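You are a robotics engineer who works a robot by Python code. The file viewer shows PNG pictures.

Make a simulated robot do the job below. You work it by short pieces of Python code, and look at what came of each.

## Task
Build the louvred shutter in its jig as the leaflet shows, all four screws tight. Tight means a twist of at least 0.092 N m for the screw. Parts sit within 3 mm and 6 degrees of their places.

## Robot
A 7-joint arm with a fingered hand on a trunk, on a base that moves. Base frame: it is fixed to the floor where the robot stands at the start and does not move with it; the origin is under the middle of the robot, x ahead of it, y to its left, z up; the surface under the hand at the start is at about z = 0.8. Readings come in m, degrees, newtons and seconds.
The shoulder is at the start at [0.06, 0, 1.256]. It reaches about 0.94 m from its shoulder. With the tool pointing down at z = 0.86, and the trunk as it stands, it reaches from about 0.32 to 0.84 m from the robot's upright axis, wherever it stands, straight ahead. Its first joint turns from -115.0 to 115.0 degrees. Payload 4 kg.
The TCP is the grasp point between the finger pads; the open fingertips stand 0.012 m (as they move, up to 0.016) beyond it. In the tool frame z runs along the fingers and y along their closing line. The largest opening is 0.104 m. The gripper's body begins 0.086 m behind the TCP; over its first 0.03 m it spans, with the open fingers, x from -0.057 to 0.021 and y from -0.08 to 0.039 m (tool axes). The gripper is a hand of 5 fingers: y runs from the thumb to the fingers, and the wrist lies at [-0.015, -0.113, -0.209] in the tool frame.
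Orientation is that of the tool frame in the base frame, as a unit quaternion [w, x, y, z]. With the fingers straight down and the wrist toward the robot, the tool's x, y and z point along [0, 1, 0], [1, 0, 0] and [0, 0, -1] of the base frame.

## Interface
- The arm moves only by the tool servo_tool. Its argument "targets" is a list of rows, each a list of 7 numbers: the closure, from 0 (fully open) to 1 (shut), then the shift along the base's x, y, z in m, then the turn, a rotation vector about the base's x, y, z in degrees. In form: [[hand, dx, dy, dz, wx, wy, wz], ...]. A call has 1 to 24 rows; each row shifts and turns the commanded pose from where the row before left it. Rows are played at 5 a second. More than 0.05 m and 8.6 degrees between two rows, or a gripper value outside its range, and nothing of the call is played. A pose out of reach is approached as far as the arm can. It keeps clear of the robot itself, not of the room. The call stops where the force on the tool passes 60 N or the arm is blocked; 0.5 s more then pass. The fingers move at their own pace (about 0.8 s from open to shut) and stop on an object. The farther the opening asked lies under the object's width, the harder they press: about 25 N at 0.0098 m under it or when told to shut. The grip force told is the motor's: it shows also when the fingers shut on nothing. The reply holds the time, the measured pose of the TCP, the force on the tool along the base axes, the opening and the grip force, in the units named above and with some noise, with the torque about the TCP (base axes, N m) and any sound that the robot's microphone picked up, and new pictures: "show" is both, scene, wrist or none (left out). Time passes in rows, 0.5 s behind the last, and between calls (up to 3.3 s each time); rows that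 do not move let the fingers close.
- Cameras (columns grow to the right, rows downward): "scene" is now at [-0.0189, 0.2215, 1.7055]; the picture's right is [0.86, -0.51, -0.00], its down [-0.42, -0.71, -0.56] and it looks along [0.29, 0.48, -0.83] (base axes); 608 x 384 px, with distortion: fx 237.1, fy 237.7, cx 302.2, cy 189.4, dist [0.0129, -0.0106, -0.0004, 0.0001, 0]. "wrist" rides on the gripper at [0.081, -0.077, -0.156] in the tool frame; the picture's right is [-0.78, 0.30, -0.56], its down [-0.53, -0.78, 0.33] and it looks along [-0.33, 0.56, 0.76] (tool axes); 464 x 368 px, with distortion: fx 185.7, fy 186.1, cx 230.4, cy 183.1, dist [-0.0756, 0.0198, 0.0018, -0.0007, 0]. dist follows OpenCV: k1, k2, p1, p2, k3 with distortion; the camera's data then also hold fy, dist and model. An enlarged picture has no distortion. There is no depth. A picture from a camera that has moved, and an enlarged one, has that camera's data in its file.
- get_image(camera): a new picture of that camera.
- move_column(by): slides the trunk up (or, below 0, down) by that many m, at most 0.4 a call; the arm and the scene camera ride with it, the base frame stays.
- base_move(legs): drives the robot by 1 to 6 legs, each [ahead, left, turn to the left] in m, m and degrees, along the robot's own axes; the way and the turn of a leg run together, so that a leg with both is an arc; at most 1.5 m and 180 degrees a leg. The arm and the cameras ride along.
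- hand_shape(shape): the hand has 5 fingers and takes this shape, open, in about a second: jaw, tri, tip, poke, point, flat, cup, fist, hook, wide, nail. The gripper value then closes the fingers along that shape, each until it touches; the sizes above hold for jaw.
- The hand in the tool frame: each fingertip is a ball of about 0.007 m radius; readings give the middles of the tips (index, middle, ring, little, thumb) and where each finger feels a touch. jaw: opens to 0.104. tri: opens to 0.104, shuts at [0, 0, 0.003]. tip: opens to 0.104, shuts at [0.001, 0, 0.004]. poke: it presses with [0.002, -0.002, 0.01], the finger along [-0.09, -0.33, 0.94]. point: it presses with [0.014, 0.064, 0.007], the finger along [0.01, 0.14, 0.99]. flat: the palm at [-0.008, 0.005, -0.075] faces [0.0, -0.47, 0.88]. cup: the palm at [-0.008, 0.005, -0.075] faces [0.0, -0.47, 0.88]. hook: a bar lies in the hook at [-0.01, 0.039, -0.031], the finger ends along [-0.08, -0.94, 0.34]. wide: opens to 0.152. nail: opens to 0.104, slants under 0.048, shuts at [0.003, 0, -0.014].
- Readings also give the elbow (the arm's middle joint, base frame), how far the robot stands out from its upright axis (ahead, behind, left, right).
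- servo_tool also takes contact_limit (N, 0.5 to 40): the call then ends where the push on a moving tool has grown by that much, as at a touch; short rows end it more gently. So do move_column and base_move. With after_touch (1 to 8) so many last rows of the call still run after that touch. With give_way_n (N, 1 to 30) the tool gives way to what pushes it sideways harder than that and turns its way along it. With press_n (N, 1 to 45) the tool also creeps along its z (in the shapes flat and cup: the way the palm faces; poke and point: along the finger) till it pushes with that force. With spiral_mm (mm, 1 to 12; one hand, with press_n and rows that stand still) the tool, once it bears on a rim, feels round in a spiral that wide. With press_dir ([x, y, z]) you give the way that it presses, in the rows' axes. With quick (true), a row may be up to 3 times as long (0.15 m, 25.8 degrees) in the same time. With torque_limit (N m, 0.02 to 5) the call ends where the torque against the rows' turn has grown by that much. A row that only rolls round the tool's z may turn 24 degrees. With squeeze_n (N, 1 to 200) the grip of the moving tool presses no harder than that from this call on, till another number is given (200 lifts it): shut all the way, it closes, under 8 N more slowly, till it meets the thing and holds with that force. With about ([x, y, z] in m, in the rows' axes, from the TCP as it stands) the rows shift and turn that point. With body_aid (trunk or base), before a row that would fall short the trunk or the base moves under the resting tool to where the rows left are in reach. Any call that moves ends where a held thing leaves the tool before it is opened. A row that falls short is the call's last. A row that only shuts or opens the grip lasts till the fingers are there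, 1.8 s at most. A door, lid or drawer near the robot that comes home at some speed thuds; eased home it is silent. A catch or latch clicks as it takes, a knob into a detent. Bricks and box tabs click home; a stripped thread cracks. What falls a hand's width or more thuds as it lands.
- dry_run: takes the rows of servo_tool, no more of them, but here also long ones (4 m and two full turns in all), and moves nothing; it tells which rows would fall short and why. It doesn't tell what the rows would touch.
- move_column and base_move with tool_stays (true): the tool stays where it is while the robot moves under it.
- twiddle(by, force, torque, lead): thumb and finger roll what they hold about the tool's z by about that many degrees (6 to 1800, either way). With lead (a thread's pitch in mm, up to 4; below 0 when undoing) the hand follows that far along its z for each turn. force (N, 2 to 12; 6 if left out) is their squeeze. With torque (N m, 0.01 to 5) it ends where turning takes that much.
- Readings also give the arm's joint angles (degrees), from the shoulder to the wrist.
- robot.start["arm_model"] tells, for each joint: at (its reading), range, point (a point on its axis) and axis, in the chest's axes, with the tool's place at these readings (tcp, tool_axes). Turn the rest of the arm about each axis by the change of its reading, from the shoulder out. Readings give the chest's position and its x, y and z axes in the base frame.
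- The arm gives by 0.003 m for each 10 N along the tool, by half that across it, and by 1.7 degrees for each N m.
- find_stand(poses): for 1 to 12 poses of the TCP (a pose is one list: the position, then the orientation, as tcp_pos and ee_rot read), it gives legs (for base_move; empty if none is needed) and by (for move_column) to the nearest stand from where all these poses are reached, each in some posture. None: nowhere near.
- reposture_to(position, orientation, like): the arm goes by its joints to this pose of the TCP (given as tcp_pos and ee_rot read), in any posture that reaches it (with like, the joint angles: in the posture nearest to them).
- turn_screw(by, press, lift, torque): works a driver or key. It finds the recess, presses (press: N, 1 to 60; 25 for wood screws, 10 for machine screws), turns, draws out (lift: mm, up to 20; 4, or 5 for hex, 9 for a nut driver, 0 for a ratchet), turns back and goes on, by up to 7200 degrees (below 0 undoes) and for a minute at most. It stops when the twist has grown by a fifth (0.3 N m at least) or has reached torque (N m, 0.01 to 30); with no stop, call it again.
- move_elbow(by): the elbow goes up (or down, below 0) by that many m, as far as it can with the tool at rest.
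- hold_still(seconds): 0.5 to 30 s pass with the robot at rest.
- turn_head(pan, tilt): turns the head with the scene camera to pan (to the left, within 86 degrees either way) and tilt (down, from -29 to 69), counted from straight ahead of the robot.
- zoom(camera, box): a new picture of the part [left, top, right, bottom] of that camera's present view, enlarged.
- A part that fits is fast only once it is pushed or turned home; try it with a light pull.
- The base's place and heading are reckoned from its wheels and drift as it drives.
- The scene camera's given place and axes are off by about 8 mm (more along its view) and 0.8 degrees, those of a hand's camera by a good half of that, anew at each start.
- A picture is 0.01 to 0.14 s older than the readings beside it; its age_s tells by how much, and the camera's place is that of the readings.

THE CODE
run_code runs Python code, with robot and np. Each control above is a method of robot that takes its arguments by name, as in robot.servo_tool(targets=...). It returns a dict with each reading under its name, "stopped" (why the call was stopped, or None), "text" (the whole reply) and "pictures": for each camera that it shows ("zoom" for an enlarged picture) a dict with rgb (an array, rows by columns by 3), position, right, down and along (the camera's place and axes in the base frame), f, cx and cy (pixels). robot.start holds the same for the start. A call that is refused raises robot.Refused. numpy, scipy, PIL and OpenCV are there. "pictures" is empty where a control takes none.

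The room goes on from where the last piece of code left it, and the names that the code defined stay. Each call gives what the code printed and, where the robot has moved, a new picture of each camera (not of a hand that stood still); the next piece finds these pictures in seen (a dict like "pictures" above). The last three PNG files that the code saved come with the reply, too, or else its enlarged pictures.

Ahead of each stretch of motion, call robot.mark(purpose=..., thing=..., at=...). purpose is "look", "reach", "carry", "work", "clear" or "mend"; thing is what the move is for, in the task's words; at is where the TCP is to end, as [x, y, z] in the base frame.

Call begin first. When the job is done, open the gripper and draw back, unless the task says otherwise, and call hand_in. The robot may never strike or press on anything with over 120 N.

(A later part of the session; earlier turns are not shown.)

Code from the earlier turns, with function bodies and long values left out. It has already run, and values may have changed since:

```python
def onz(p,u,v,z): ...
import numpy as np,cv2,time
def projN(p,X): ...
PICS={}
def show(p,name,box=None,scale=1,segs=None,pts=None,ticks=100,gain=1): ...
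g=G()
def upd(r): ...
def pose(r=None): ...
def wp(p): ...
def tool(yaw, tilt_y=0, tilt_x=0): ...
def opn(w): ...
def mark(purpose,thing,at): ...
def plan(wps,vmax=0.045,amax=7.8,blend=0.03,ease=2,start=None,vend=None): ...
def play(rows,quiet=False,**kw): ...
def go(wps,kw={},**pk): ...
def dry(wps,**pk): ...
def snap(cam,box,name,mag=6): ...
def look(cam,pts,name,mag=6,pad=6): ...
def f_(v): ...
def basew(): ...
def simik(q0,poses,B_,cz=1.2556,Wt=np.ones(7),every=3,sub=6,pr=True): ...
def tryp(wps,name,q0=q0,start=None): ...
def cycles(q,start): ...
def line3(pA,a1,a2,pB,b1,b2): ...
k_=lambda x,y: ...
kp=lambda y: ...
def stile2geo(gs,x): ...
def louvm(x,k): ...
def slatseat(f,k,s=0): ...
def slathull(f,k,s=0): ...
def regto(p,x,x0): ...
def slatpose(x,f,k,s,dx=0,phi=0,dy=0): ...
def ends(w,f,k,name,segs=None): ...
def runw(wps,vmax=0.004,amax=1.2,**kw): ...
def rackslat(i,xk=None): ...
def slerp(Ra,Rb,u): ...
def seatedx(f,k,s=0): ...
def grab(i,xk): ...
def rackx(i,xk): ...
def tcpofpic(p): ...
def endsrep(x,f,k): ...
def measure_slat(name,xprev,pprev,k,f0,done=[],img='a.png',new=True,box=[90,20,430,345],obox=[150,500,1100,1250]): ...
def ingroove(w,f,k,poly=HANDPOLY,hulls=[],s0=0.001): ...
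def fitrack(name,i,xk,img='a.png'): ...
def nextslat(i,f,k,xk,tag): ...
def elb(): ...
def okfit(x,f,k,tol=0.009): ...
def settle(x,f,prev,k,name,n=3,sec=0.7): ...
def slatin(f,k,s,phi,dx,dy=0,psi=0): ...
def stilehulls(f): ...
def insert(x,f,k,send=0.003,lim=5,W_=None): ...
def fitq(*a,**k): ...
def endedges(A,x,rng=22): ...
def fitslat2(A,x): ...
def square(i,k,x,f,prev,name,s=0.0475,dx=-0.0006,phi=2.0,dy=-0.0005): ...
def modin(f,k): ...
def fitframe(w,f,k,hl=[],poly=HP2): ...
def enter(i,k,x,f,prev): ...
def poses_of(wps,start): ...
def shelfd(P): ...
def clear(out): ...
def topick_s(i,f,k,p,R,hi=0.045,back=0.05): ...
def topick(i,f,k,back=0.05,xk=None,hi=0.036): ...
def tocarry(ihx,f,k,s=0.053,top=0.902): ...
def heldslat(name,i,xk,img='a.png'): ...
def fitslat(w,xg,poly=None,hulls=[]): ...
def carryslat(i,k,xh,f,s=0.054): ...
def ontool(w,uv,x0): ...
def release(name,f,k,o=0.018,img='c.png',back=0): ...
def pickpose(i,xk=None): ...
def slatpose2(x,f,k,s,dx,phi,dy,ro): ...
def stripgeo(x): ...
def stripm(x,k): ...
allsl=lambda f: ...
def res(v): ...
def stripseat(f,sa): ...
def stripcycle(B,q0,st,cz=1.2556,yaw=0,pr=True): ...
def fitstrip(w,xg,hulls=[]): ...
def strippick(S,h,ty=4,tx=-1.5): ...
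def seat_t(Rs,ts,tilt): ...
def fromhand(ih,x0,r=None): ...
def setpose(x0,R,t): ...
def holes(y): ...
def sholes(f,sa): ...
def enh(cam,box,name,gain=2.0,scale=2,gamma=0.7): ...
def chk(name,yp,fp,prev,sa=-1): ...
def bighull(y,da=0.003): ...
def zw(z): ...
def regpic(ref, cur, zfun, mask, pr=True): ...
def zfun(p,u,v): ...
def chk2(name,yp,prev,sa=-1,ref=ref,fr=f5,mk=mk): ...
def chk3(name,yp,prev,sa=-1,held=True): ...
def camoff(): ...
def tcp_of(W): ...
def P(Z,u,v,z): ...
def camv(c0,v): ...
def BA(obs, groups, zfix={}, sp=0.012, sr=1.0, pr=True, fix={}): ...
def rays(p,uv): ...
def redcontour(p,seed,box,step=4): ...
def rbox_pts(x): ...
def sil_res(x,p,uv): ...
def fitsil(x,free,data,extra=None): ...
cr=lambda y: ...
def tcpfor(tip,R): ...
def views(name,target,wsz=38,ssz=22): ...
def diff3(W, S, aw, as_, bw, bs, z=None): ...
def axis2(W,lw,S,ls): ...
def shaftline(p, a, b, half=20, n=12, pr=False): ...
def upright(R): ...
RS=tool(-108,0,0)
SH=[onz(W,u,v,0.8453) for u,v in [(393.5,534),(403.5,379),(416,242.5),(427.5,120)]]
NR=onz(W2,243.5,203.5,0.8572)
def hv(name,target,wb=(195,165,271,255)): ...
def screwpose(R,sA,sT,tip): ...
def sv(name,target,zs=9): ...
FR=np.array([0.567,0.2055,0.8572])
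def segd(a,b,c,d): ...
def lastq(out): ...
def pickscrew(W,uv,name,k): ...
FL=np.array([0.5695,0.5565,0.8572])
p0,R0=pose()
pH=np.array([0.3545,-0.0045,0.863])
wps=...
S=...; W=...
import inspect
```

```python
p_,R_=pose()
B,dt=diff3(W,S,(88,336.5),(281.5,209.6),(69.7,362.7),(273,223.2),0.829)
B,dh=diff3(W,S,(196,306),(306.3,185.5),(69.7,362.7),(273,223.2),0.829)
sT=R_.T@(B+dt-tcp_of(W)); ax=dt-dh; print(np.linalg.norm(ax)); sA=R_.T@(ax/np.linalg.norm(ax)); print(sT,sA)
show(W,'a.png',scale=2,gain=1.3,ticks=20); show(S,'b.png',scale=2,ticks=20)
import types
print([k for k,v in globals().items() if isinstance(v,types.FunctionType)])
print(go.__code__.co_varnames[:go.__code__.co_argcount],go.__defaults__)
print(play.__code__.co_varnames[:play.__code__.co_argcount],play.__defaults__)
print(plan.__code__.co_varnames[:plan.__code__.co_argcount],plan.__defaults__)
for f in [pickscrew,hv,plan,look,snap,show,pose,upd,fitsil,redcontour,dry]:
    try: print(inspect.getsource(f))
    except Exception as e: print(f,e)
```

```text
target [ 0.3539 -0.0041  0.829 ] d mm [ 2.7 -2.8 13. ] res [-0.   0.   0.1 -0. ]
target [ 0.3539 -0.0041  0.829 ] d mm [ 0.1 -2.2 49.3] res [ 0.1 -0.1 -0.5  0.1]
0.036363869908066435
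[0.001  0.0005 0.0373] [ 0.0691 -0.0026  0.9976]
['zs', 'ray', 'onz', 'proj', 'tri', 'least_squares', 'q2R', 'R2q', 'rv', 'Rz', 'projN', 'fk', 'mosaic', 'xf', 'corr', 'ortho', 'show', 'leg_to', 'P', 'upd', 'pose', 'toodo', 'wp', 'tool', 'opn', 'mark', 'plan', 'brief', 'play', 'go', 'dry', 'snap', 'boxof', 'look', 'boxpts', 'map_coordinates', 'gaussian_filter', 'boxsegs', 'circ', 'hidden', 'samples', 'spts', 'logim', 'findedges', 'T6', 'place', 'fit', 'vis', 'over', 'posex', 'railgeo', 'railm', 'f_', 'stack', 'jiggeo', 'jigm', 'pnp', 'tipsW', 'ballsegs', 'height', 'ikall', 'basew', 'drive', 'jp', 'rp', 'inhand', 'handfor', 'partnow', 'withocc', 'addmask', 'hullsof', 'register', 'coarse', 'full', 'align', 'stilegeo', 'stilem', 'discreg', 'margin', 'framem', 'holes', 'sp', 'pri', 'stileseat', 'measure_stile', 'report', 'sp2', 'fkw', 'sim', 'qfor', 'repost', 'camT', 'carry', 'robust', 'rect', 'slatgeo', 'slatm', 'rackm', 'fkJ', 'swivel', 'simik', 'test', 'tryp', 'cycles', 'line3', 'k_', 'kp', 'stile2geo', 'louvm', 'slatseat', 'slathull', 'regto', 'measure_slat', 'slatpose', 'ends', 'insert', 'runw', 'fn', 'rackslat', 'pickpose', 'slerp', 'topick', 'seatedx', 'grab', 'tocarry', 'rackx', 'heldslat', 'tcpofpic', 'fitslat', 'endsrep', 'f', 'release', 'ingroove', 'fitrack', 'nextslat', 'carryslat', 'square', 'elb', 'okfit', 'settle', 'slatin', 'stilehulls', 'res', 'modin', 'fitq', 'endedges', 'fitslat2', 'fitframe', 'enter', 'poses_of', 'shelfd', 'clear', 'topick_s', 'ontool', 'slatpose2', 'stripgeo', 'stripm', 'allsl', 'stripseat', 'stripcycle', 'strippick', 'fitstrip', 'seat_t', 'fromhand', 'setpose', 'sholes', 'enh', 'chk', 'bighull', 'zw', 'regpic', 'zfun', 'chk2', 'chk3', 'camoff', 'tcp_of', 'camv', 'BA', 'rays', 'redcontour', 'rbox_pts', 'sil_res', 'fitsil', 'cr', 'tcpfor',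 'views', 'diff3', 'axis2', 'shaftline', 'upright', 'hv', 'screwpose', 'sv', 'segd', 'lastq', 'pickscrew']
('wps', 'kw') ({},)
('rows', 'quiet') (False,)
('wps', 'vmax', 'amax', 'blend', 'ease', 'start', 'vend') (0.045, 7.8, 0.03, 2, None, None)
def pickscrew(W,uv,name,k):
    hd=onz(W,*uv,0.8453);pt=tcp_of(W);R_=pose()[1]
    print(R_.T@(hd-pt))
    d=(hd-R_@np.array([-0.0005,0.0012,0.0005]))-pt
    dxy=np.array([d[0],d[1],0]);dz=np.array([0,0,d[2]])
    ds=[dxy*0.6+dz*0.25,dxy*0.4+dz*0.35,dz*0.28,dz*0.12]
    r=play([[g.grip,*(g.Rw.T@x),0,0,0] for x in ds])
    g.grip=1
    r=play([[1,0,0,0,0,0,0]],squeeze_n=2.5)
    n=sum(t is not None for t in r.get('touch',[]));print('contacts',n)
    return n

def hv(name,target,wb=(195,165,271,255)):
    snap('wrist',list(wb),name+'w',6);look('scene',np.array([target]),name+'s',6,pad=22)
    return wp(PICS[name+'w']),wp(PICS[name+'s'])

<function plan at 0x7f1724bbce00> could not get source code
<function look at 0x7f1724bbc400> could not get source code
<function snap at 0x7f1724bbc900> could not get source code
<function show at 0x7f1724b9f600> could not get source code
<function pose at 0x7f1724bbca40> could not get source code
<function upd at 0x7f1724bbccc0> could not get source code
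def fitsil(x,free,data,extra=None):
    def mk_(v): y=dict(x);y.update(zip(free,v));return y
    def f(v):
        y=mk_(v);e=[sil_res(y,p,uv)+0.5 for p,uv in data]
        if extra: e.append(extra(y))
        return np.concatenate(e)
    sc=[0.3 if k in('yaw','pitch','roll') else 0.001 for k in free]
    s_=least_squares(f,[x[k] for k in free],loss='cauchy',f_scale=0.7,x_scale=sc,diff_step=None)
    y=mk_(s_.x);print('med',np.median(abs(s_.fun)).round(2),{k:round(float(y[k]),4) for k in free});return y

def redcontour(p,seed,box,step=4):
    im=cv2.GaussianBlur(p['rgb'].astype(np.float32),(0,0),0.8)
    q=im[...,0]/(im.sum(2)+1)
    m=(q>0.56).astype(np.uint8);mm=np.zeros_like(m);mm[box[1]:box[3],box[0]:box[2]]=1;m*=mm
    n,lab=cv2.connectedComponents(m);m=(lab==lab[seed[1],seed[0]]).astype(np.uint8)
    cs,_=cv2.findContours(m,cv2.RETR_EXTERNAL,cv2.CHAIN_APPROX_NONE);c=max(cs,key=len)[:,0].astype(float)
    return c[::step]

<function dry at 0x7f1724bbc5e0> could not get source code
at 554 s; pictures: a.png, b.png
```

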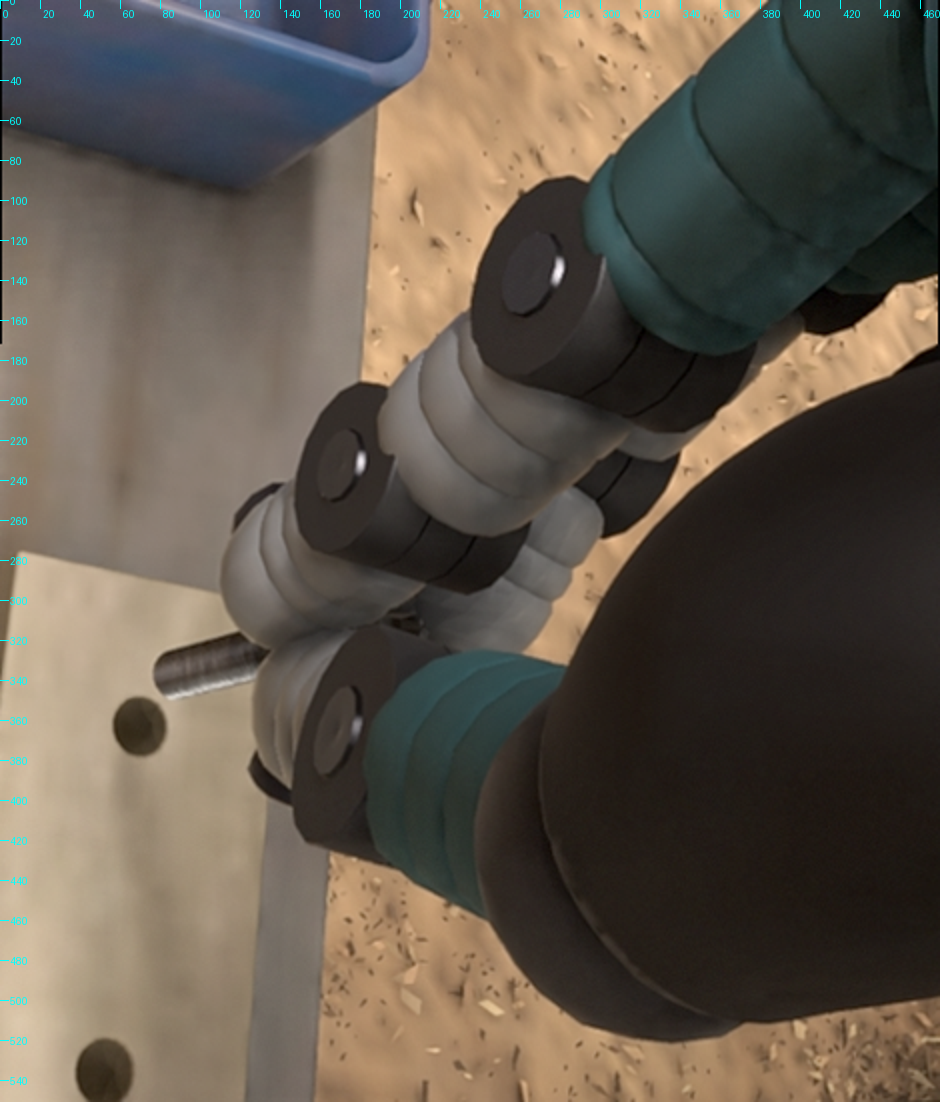

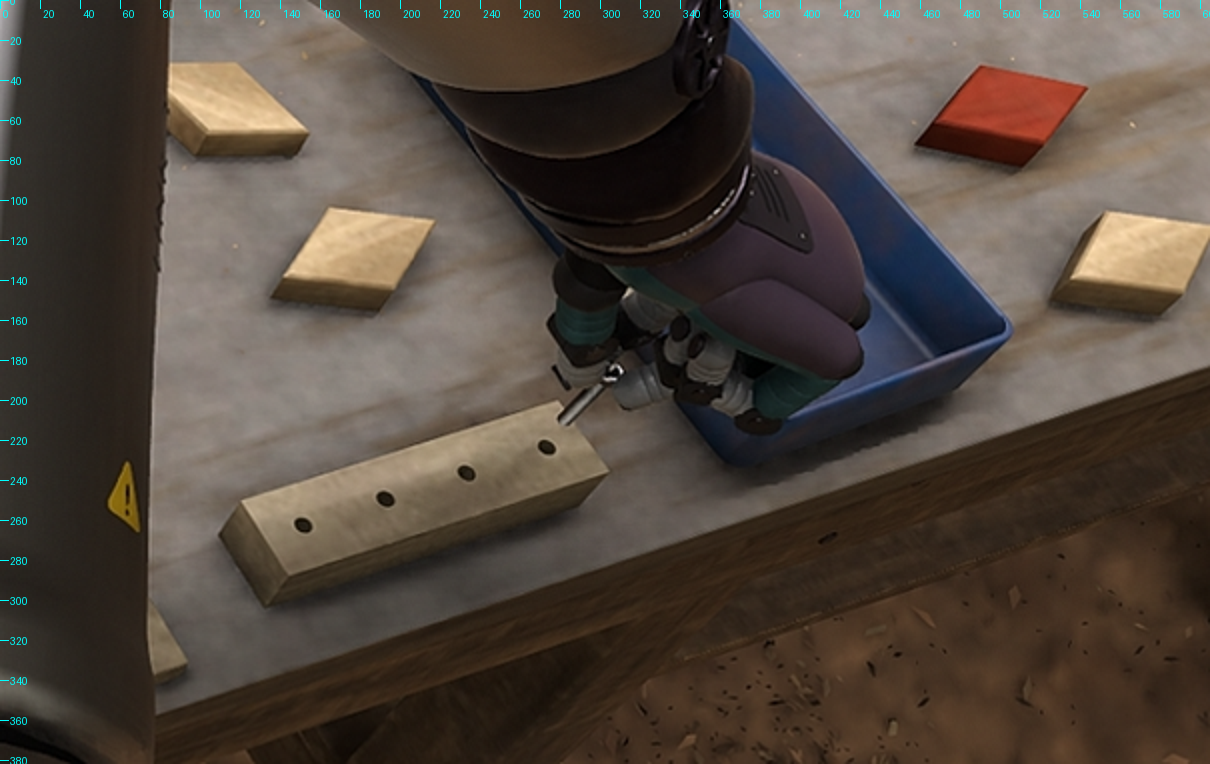

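```python
NL=np.array([0.377,0.5575,0.8572])
pN,RN=screwpose(RS,sA,sT,NL+[0,0,0.008]);print(pN,RN)
p_,R_=pose()
wps=[(np.array([0.36,0.05,0.925]),slerp(R_,RN,0.1)),(np.array([0.37,0.2,0.94]),slerp(R_,RN,0.4)),(np.array([pN[0],pN[1]-0.04,0.925]),RN),(pN,RN)]
try:
    rows=plan(wps,vmax=0.03,ease=3);print(np.round(rows,4))
except Exception as e: print('err',e)
print(dry(wps))
```

```text
[0.3787 0.5576 0.9025] [[ 0.9488 -0.3089 -0.0664]
 [-0.3084 -0.9511  0.0188]
 [-0.069   0.0026 -0.9976]]
[[ 1.     -0.002   0.0054  0.0045 -0.0098  0.0418  0.0016]
 [ 1.     -0.004   0.0109  0.009  -0.0197  0.0836  0.0032]
 [ 1.     -0.006   0.0163  0.0135 -0.0295  0.1254  0.0048]
 [ 1.     -0.0087  0.0233  0.0139 -0.04    0.1699  0.0066]
 [ 1.     -0.0099  0.026   0.0065 -0.0566  0.2403  0.0093]
 [ 1.     -0.0105  0.0273  0.0029 -0.0566  0.2403  0.0093]
 [ 1.     -0.0105  0.0273  0.0029 -0.0566  0.2403  0.0093]
 [ 1.     -0.0105  0.0273  0.0029 -0.0566  0.2403  0.0093]
 [ 1.     -0.0107  0.0272  0.002  -0.0566  0.2403  0.0093]
 [ 1.     -0.0112  0.0271 -0.0001 -0.0541  0.2296  0.0089]
 [ 1.     -0.0116  0.027  -0.0014 -0.0538  0.2283  0.0088]
 [ 1.     -0.0116  0.027  -0.0014 -0.0538  0.2283  0.0088]
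 [ 1.     -0.0116  0.027  -0.0014 -0.0538  0.2283  0.0088]
 [ 1.     -0.0116  0.027  -0.0014 -0.0538  0.2283  0.0088]
 [ 1.     -0.0116  0.027  -0.0014 -0.0538  0.2283  0.0088]
 [ 1.     -0.0116  0.027  -0.0014 -0.0538  0.2283  0.0088]
 [ 1.     -0.0116  0.027  -0.0014 -0.0538  0.2283  0.0088]
 [ 1.     -0.0116  0.027  -0.0014 -0.0538  0.2283  0.0088]
 [ 1.     -0.0116  0.027  -0.0014 -0.0538  0.2283  0.0088]
 [ 1.     -0.0114  0.0261 -0.0044 -0.0504  0.214   0.0082]
 [ 1.     -0.0082  0.018  -0.0087  0.      0.      0.    ]
 [ 1.     -0.0054  0.0116 -0.0072  0.      0.      0.    ]
 [ 1.     -0.0027  0.0058 -0.0036  0.      0.      0.    ]]
16 every row is in reach
fingertips at the last pose, as now bent (base frame): [[0.117, 0.666, 0.898], [0.101, 0.657, 0.898], [0.088, 0.67, 0.962], [0.077, 0.67, 0.969], [0.108, 0.674, 0.898]]
None
at 554 s; pictures: scene, wrist
```

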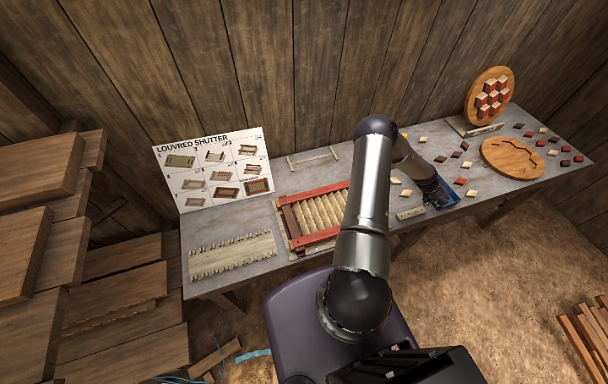

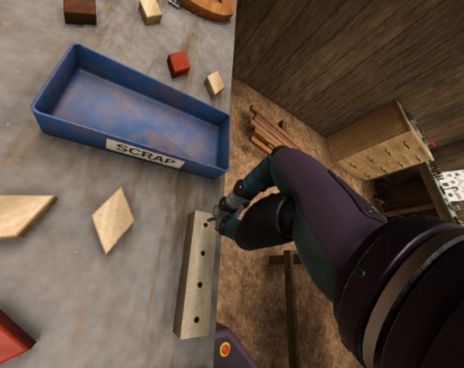

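```python
print(g.last['joints'] if 'joints' in g.last else g.last.keys())
q0=np.array(g.last[[k for k in g.last if 'joint' in k][0]])
for yaw in (-108,-125,-95):
    pN,RN=screwpose(tool(yaw,0,0),sA,sT,NL+[0,0,0.008])
    wps=[(np.array([0.36,0.05,0.925]),slerp(R_,RN,0.1)),(np.array([0.37,0.2,0.94]),slerp(R_,RN,0.4)),(np.array([pN[0],pN[1]-0.04,0.925]),RN),(pN,RN)]
    print(yaw);out=simik(q0,poses_of(wps,pose()),basew(),every=4);print(clear(out), out[-1][3].round(3))
```

```text
dict_keys(['stopped', 'text', 'time', 'tcp_pos', 'ee_rot', 'ft_force', 'torque', 'opening', 'grasp_force', 'shape', 'fingertips', 'touch', 'joint angles', 'elbow', "joints allow a turn about the tool's z of", 'trunk travel left (down, up)', 'robot x, y, heading', 'stands out', 'chest position', 'chest axes', 'head pan, tilt', 'pictures'])
-108
0 [ 30.  77. -41.  79.  19.  16.  55.] sw -42 err 0.0
4 [  8.  67. -46. 103.  20.  13.  61.] sw -43 err 0.1
8 [-22.  66. -49. 118.  26.  19.  75.] sw -47 err 0.1
12 [-52.  68. -49. 119.  30.  36.  95.] sw -48 err 0.1
15 [-61.  71. -46. 114.  32.  43. 105.] sw -47 err 0.0
[0.223 0.223] [[0.083 0.542 1.156]
 [0.082 0.541 1.256]
 [0.13  0.629 1.289]
 [0.242 0.833 1.367]
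 [0.297 0.779 1.286]
 [0.413 0.666 1.112]
 [0.397 0.627 1.056]]
-125
0 [ 30.  77. -41.  79.  19.  16.  55.] sw -42 err 0.0
4 [  6.  68. -48. 101.  22.  18.  65.] sw -45 err 0.1
8 [-22.  68. -51. 115.  27.  28.  82.] sw -49 err 0.1
12 [-47.  69. -49. 115.  31.  46. 104.] sw -48 err 0.1
15 [-55.  71. -46. 110.  34.  53. 115.] sw -46 err 0.0
[0.24 0.24] [[0.083 0.542 1.156]
 [0.082 0.541 1.256]
 [0.139 0.623 1.289]
 [0.27  0.815 1.368]
 [0.326 0.762 1.286]
 [0.444 0.651 1.112]
 [0.416 0.618 1.056]]
-95
0 [ 30.  77. -41.  79.  19.  16.  54.] sw -42 err 0.0
4 [  9.  65. -44. 105.  19.  10.  58.] sw -41 err 0.1
8 [-21.  65. -47. 121.  25.  11.  69.] sw -44 err 0.1
12 [-54.  68. -48. 123.  30.  26.  86.] sw -48 err 0.1
15 [-65.  72. -46. 118.  32.  35.  96.] sw -48 err 0.0
[0.213 0.213] [[0.083 0.542 1.156]
 [0.083 0.541 1.256]
 [0.124 0.632 1.289]
 [0.221 0.843 1.367]
 [0.274 0.788 1.285]
 [0.388 0.672 1.112]
 [0.381 0.63  1.056]]
at 554 s; pictures: none, as the robot has not moved
```

```python
pN,RN=screwpose(RS,sA,sT,NL+[0,0,0.008])
mark('carry','screw',pN)
wps=[(np.array([0.36,0.05,0.925]),slerp(R_,RN,0.1)),(np.array([0.37,0.2,0.94]),slerp(R_,RN,0.4)),(np.array([pN[0],pN[1]-0.04,0.925]),RN),(pN,RN)]
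r=go(wps,vmax=0.03,ease=3)
W,S=sv('nl1',NL)
```

```text
t 560.0 p [0.3781 0.5602 0.9022] y [-0.309 -0.951  0.006] z [-0.065  0.015 -0.998] F [-0.1  0.6  0.6] M [ 0.01  0.02 -0.01] open 0.0 grip 2.8 q [-62.3, 71.9, -46.1, 114.8, 33.5, 42.9, 104.5] | stop: None | touch: [[0.0028, 0.0015, 0.0031], [-0.0041, 0.0042, 0.0043], -, -, [-0.0006, -0.0028, 0.0039]] ; joints allow a turn about the tool's z of: [130.0, -360.0]
at 560 s; pictures: scene, wrist, a.png, b.png
```

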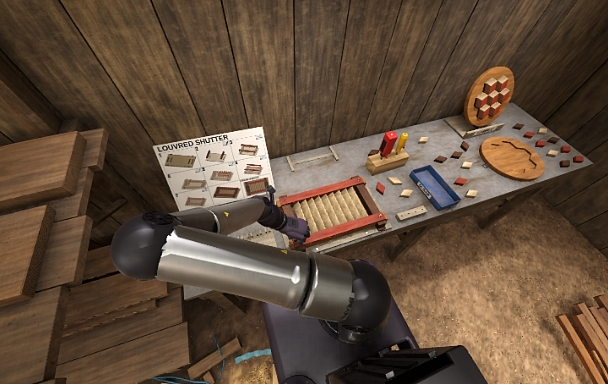

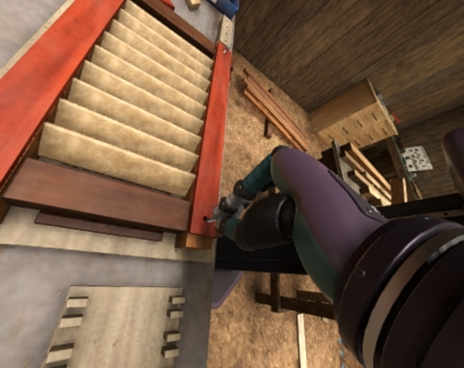

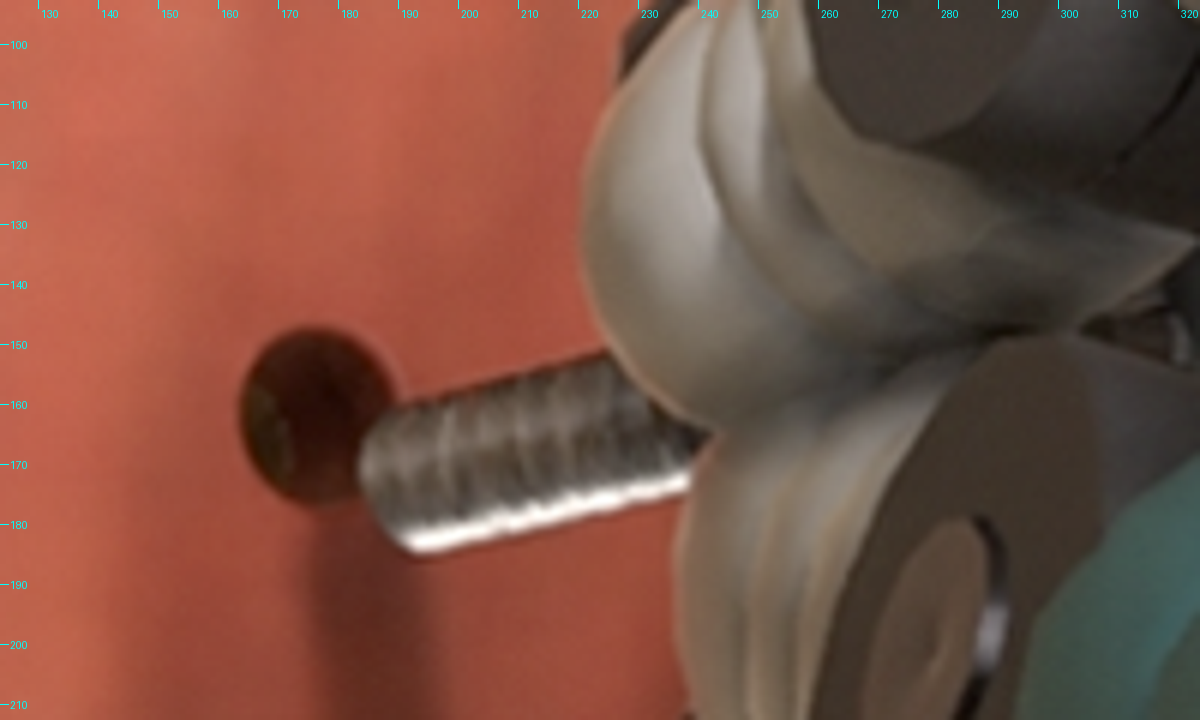

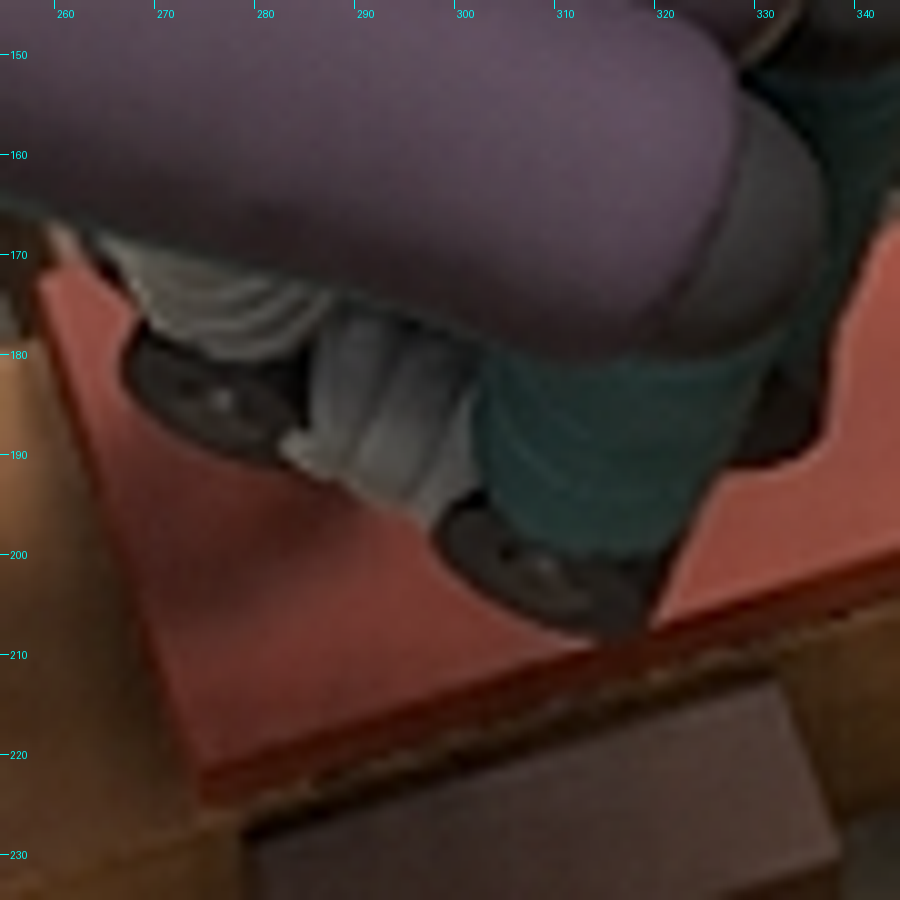

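```python
p_,R_=pose();pt=tcp_of(W)
tipw=pt+R_@sT;print(tipw,projN(W,tipw[None]))
H=onz(W,176.3,162,0.8572);print('hole',H)
t2=onz(W,194.5,171.5,tipw[2]);print('tip on z',t2, 'd mm',1000*(t2-H))
W0=wp(PICS['r3w']);print(W0['f'],W['f'])
# ray-based check of the tip in tool frame
print(R_.T@(t2-pt))
show(W0,'a.png',box=[40,280,240,400],scale=6,gain=1.3,ticks=10)
show(S,'b.png',box=[200,90,400,280],scale=5,gain=1.2,ticks=10)
print(projN(S,np.array([H,tipw])))
```

```text
[0.3756 0.5606 0.8645] [[197.7118 174.122 ]]
hole [0.3767 0.5572 0.8572]
tip on z [0.3764 0.5602 0.8645] d mm [-0.2867  3.049   7.2973]
1114.1999999999998 1114.1999999999998
[0.0019 0.0007 0.0373]
[[304.5656 192.2818]
 [299.9225 191.0171]]
at 560 s; pictures: a.png, b.png
```

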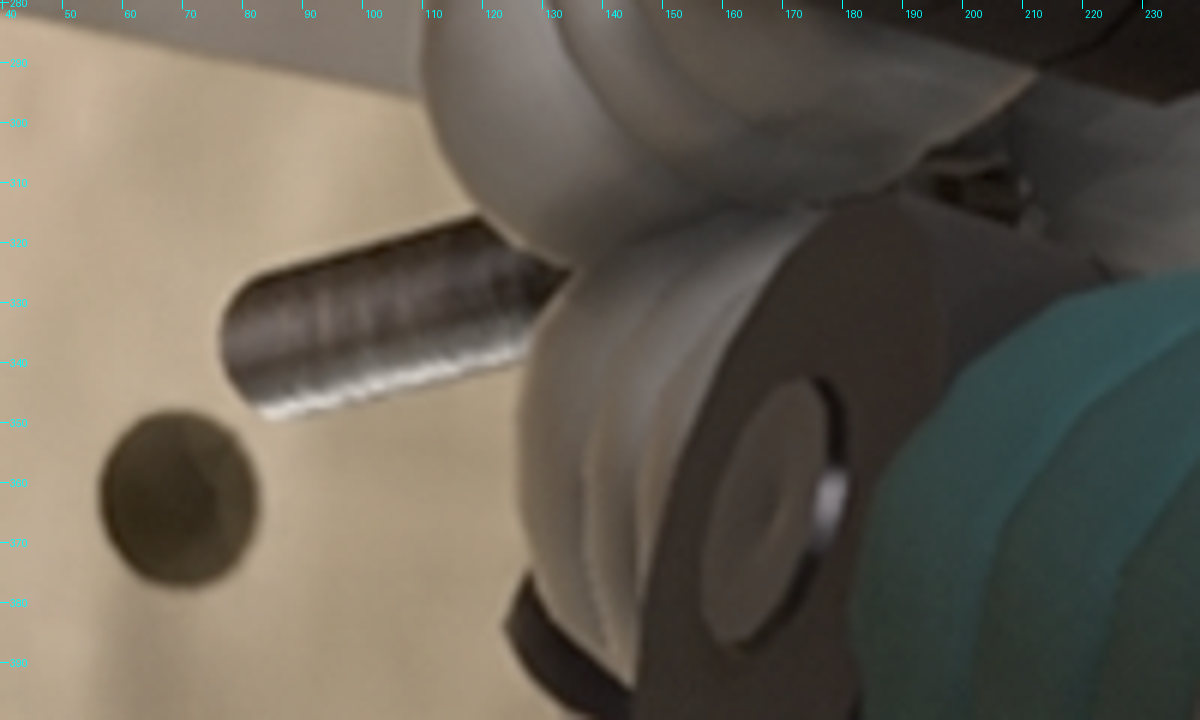

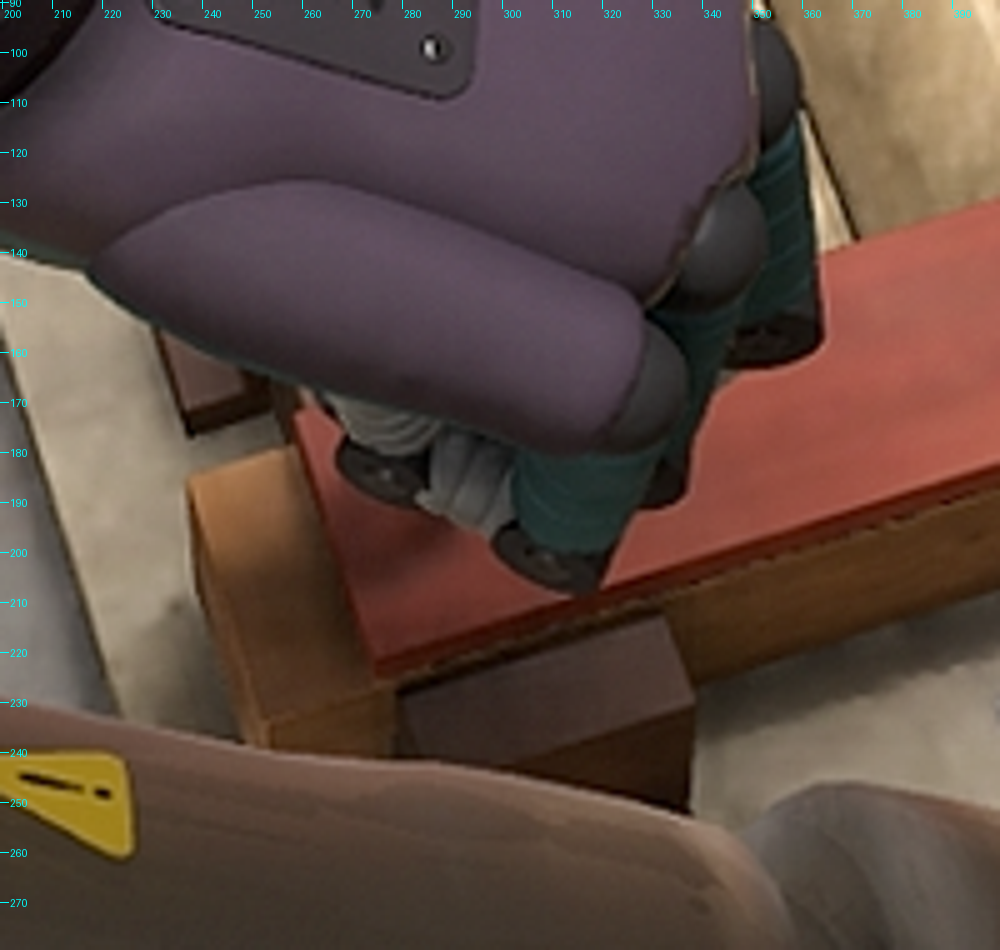

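```python
d=np.array([0.0003,-0.0030,-0.005])
r=play([[1,*(g.Rw.T@(d*k)),0,0,0] for k in (0.6,0.4)])
W,S=sv('nl2',H)
p_,R_=pose();pt=tcp_of(W);print(pt,pt+R_@sT)
```

```text
t 560.8 p [0.3774 0.5572 0.8965] y [-0.309 -0.951  0.006] z [-0.065  0.015 -0.998] F [ 0.4 -0.2 -0.1] M [-0.    0.02 -0.01] open 0.0 grip 2.3 q [-61.5, 72.7, -45.5, 114.6, 33.9, 42.0, 104.1] | stop: None | touch: [[0.0031, 0.0005, 0.0025], [-0.005, 0.0043, 0.0034], -, -, [-0.0017, -0.0038, 0.0039]] ; joints allow a turn about the tool's z of: [130.0, -360.0]
[0.3783 0.5574 0.8968] [0.3767 0.5571 0.8595]
at 561 s; pictures: scene, wrist, a.png, b.png
```

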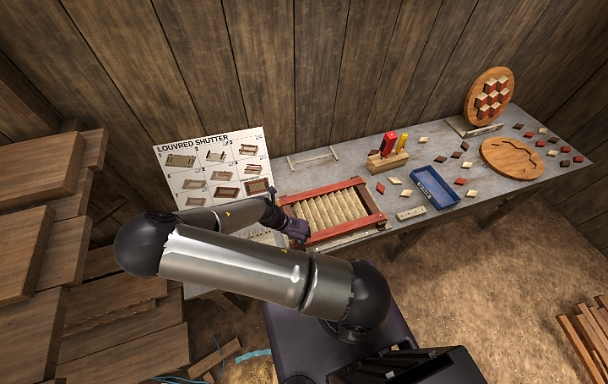

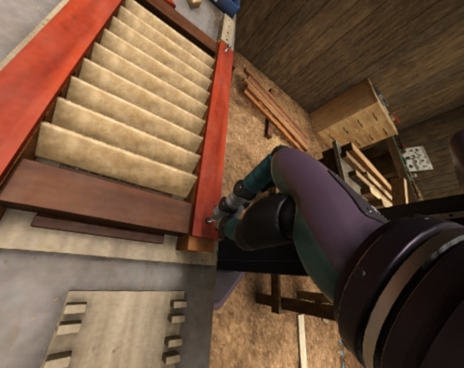

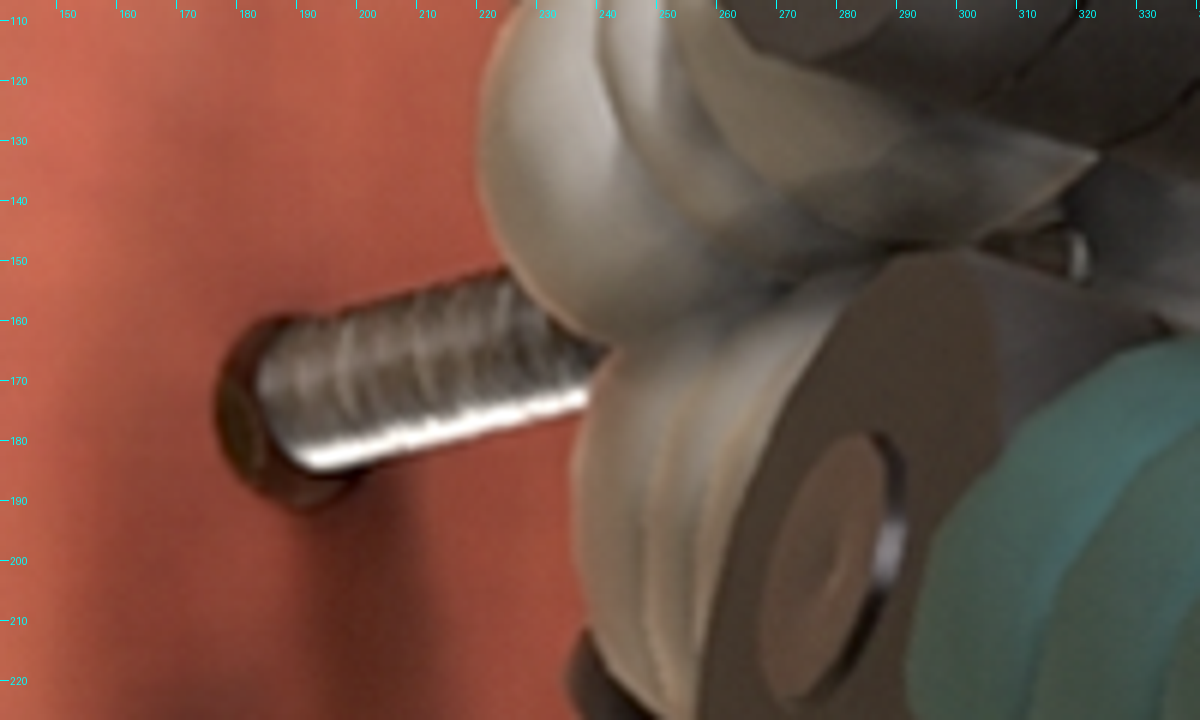

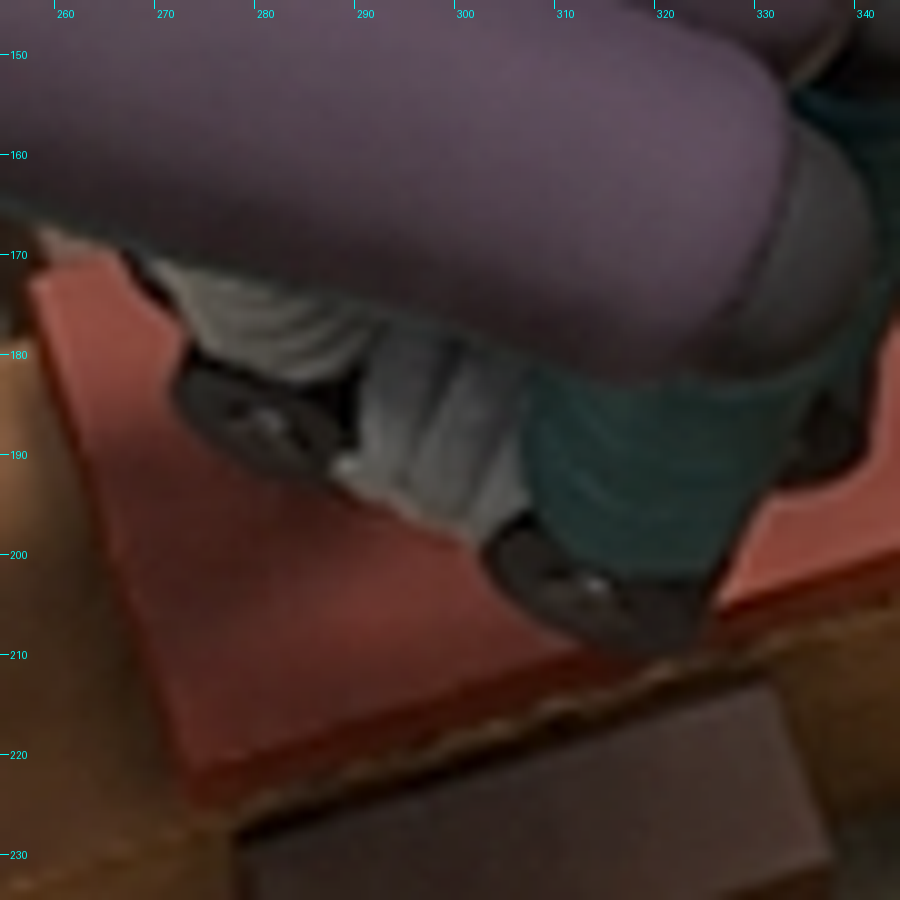

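```python
ds=[np.array([-0.0001,0.0002,-0.002]),np.array([0,0,-0.003]),np.array([0,0,-0.003]),np.array([0,0,-0.003])]
r=play([[1,*(g.Rw.T@x),0,0,0] for x in ds],contact_limit=1.5)
W,S=sv('nl3',H)
```

```text
t 562.1 p [0.3784 0.5548 0.8854] y [-0.313 -0.95   0.008] z [-0.066  0.013 -0.998] F [0.  0.5 0.5] M [-0.02 -0.02 -0.02] open 0.0 grip 2.7 q [-60.8, 74.2, -44.4, 113.6, 34.6, 41.1, 104.4] | stop: None | touch: [[0.0032, 0.0016, 0.0042], [-0.0049, 0.0042, 0.0037], -, -, [-0.0016, -0.0035, 0.0044]] ; joints allow a turn about the tool's z of: [130.0, -290.0]
at 562 s; pictures: scene, wrist, a.png, b.png
```

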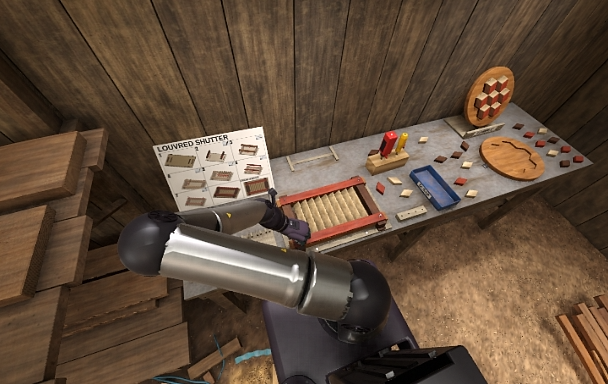

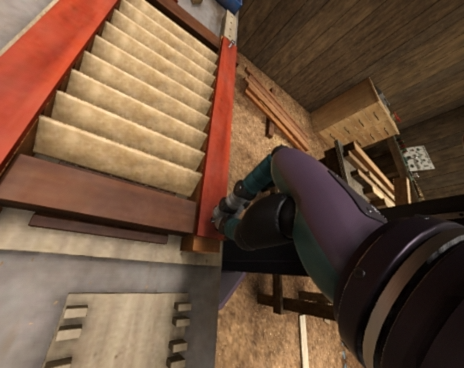

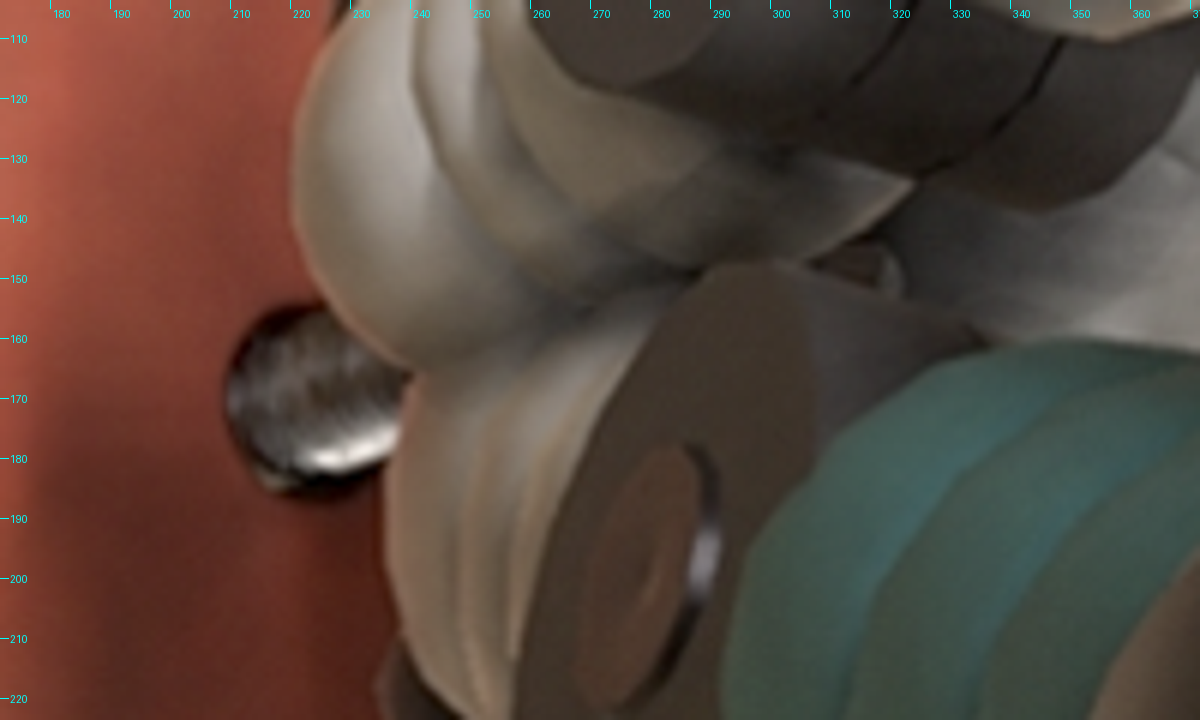

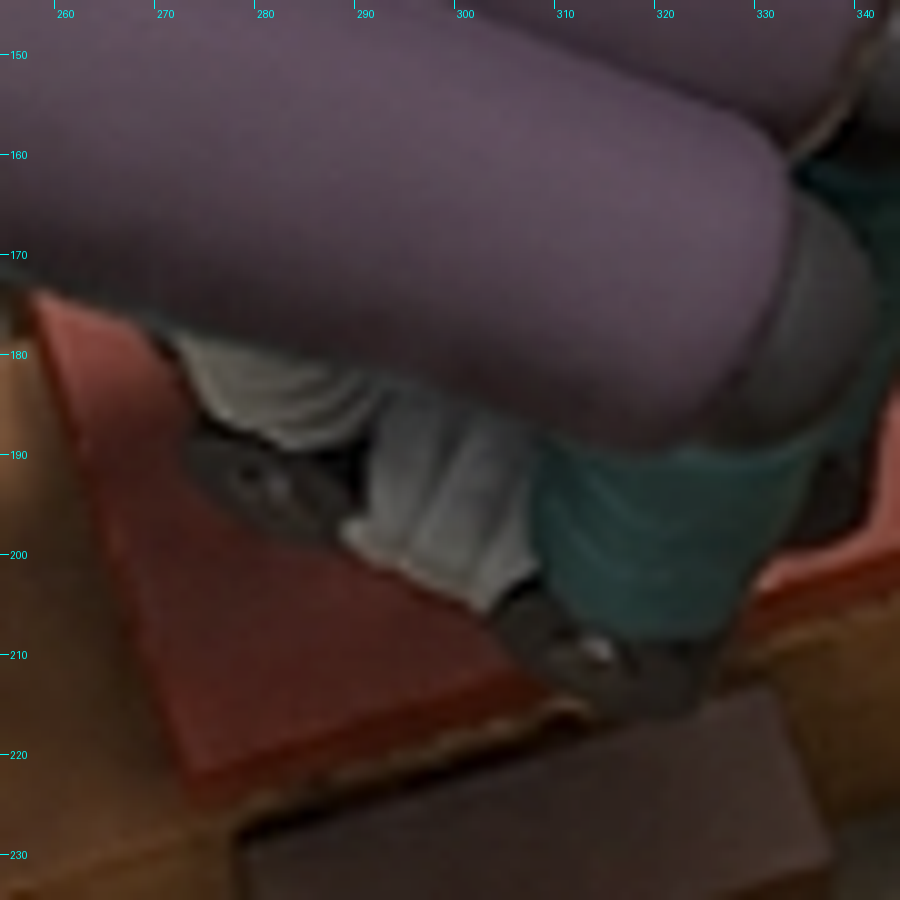

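```python
print(tcp_of(W))
ds=[np.array([0,0.0005,-0.003]),np.array([0,0.0005,-0.003]),np.array([0,0.0003,-0.003]),np.array([0,0,-0.002]),np.array([0,0,-0.001])]
r=play([[1,*(g.Rw.T@x),0,0,0] for x in ds],contact_limit=1.5)
W,S=sv('nl4',H)
```

```text
[0.3782 0.5566 0.886 ]
t 563.6 p [0.3783 0.5583 0.8731] y [-0.313 -0.95   0.008] z [-0.066  0.013 -0.998] F [-0.2 -0.8 -0.3] M [-0.01  0.02  0.  ] open 0.0 grip 2.8 q [-60.5, 75.7, -43.1, 112.7, 35.4, 40.4, 105.0] | stop: None | touch: [-, [-0.0044, 0.0035, 0.0044], -, -, [0.0018, -0.0023, 0.0034]] ; joints allow a turn about the tool's z of: [130.0, -250.0]
at 564 s; pictures: scene, wrist, a.png, b.png
```

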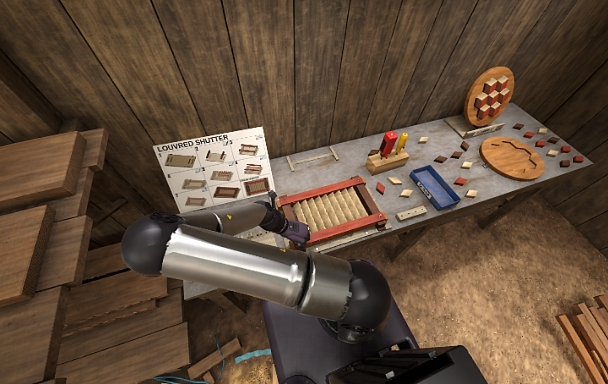

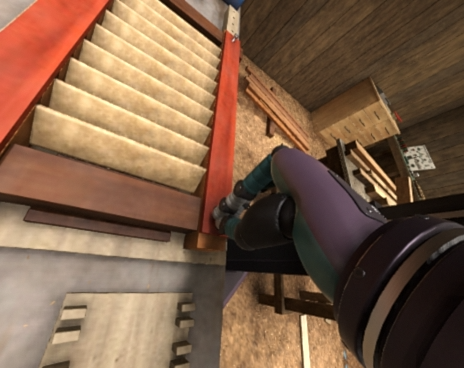

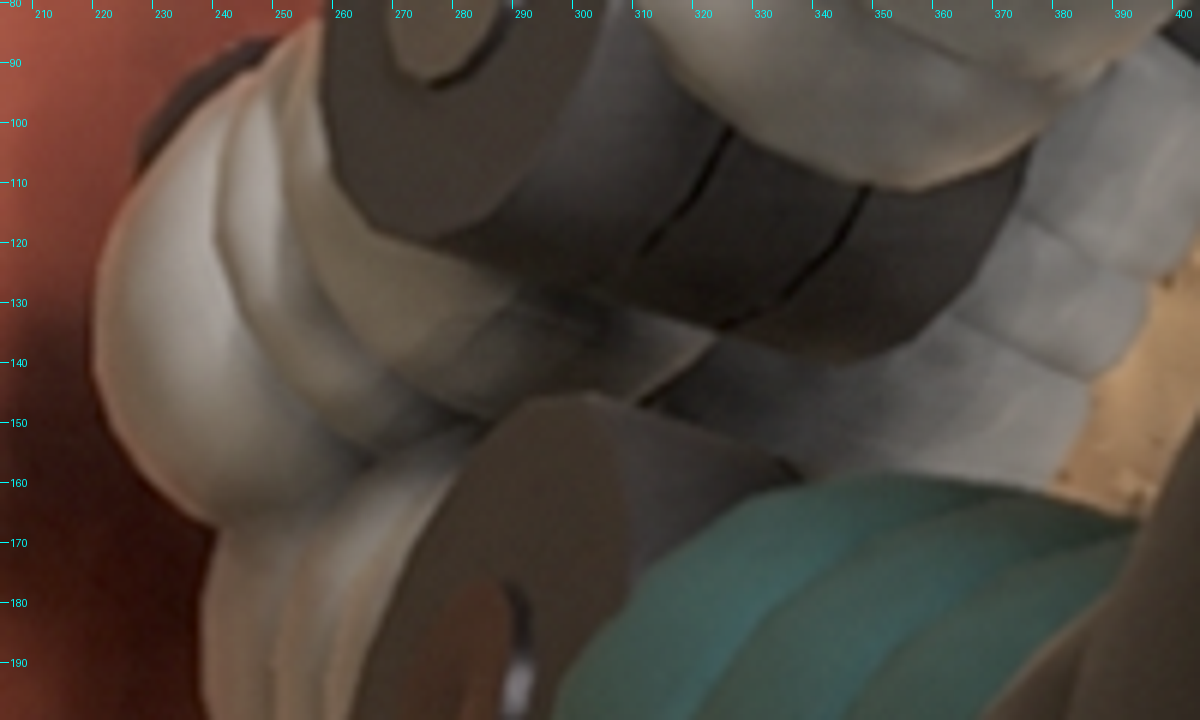

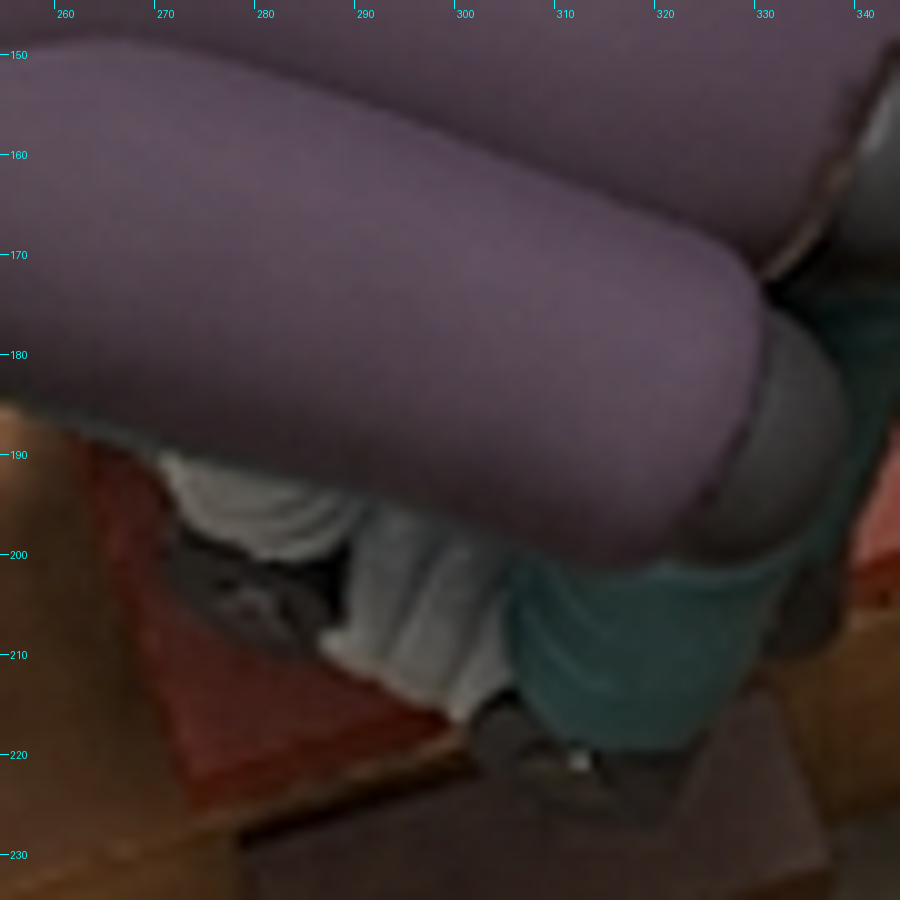

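```python
mark('clear','screw',pose()[0]+[0,0,0.04])
g.grip=opn(0.016)
rows=[[g.grip,0,0,0,0,0,0],[g.grip,0,0,0.005,0,0,0],[g.grip,0,0,0.012,0,0,0],[g.grip,0,0,0.016,0,0,0],[g.grip,0,0,0.008,0,0,0]]
r=play(rows)
look('wrist',np.array([H+[0,0,0.007]]),'nl5w',6,pad=22);W=wp(PICS['nl5w']);show(W,'a.png',scale=3,gain=1.3,ticks=20)
look('scene',np.array([H+[0,0,0.007]]),'nl5s',6,pad=22);S=wp(PICS['nl5s']);show(S,'b.png',scale=2,gain=1.3,ticks=20)
print(projN(W,np.array([H,H+[0,0,0.0125]])))
```

```text
t 565.8 p [0.3771 0.5569 0.9142] y [-0.309 -0.951  0.008] z [-0.068  0.014 -0.998] F [0.7 0.2 0.2] M [0.   0.   0.01] open 0.0167 grip 0.0 q [-62.6, 70.2, -47.3, 115.9, 32.4, 43.4, 104.0] | stop: None | joints allow a turn about the tool's z of: [130.0, -360.0]
[[221.682  191.9692]
 [251.7064 183.3947]]
at 566 s; pictures: scene, wrist, a.png, b.png
```

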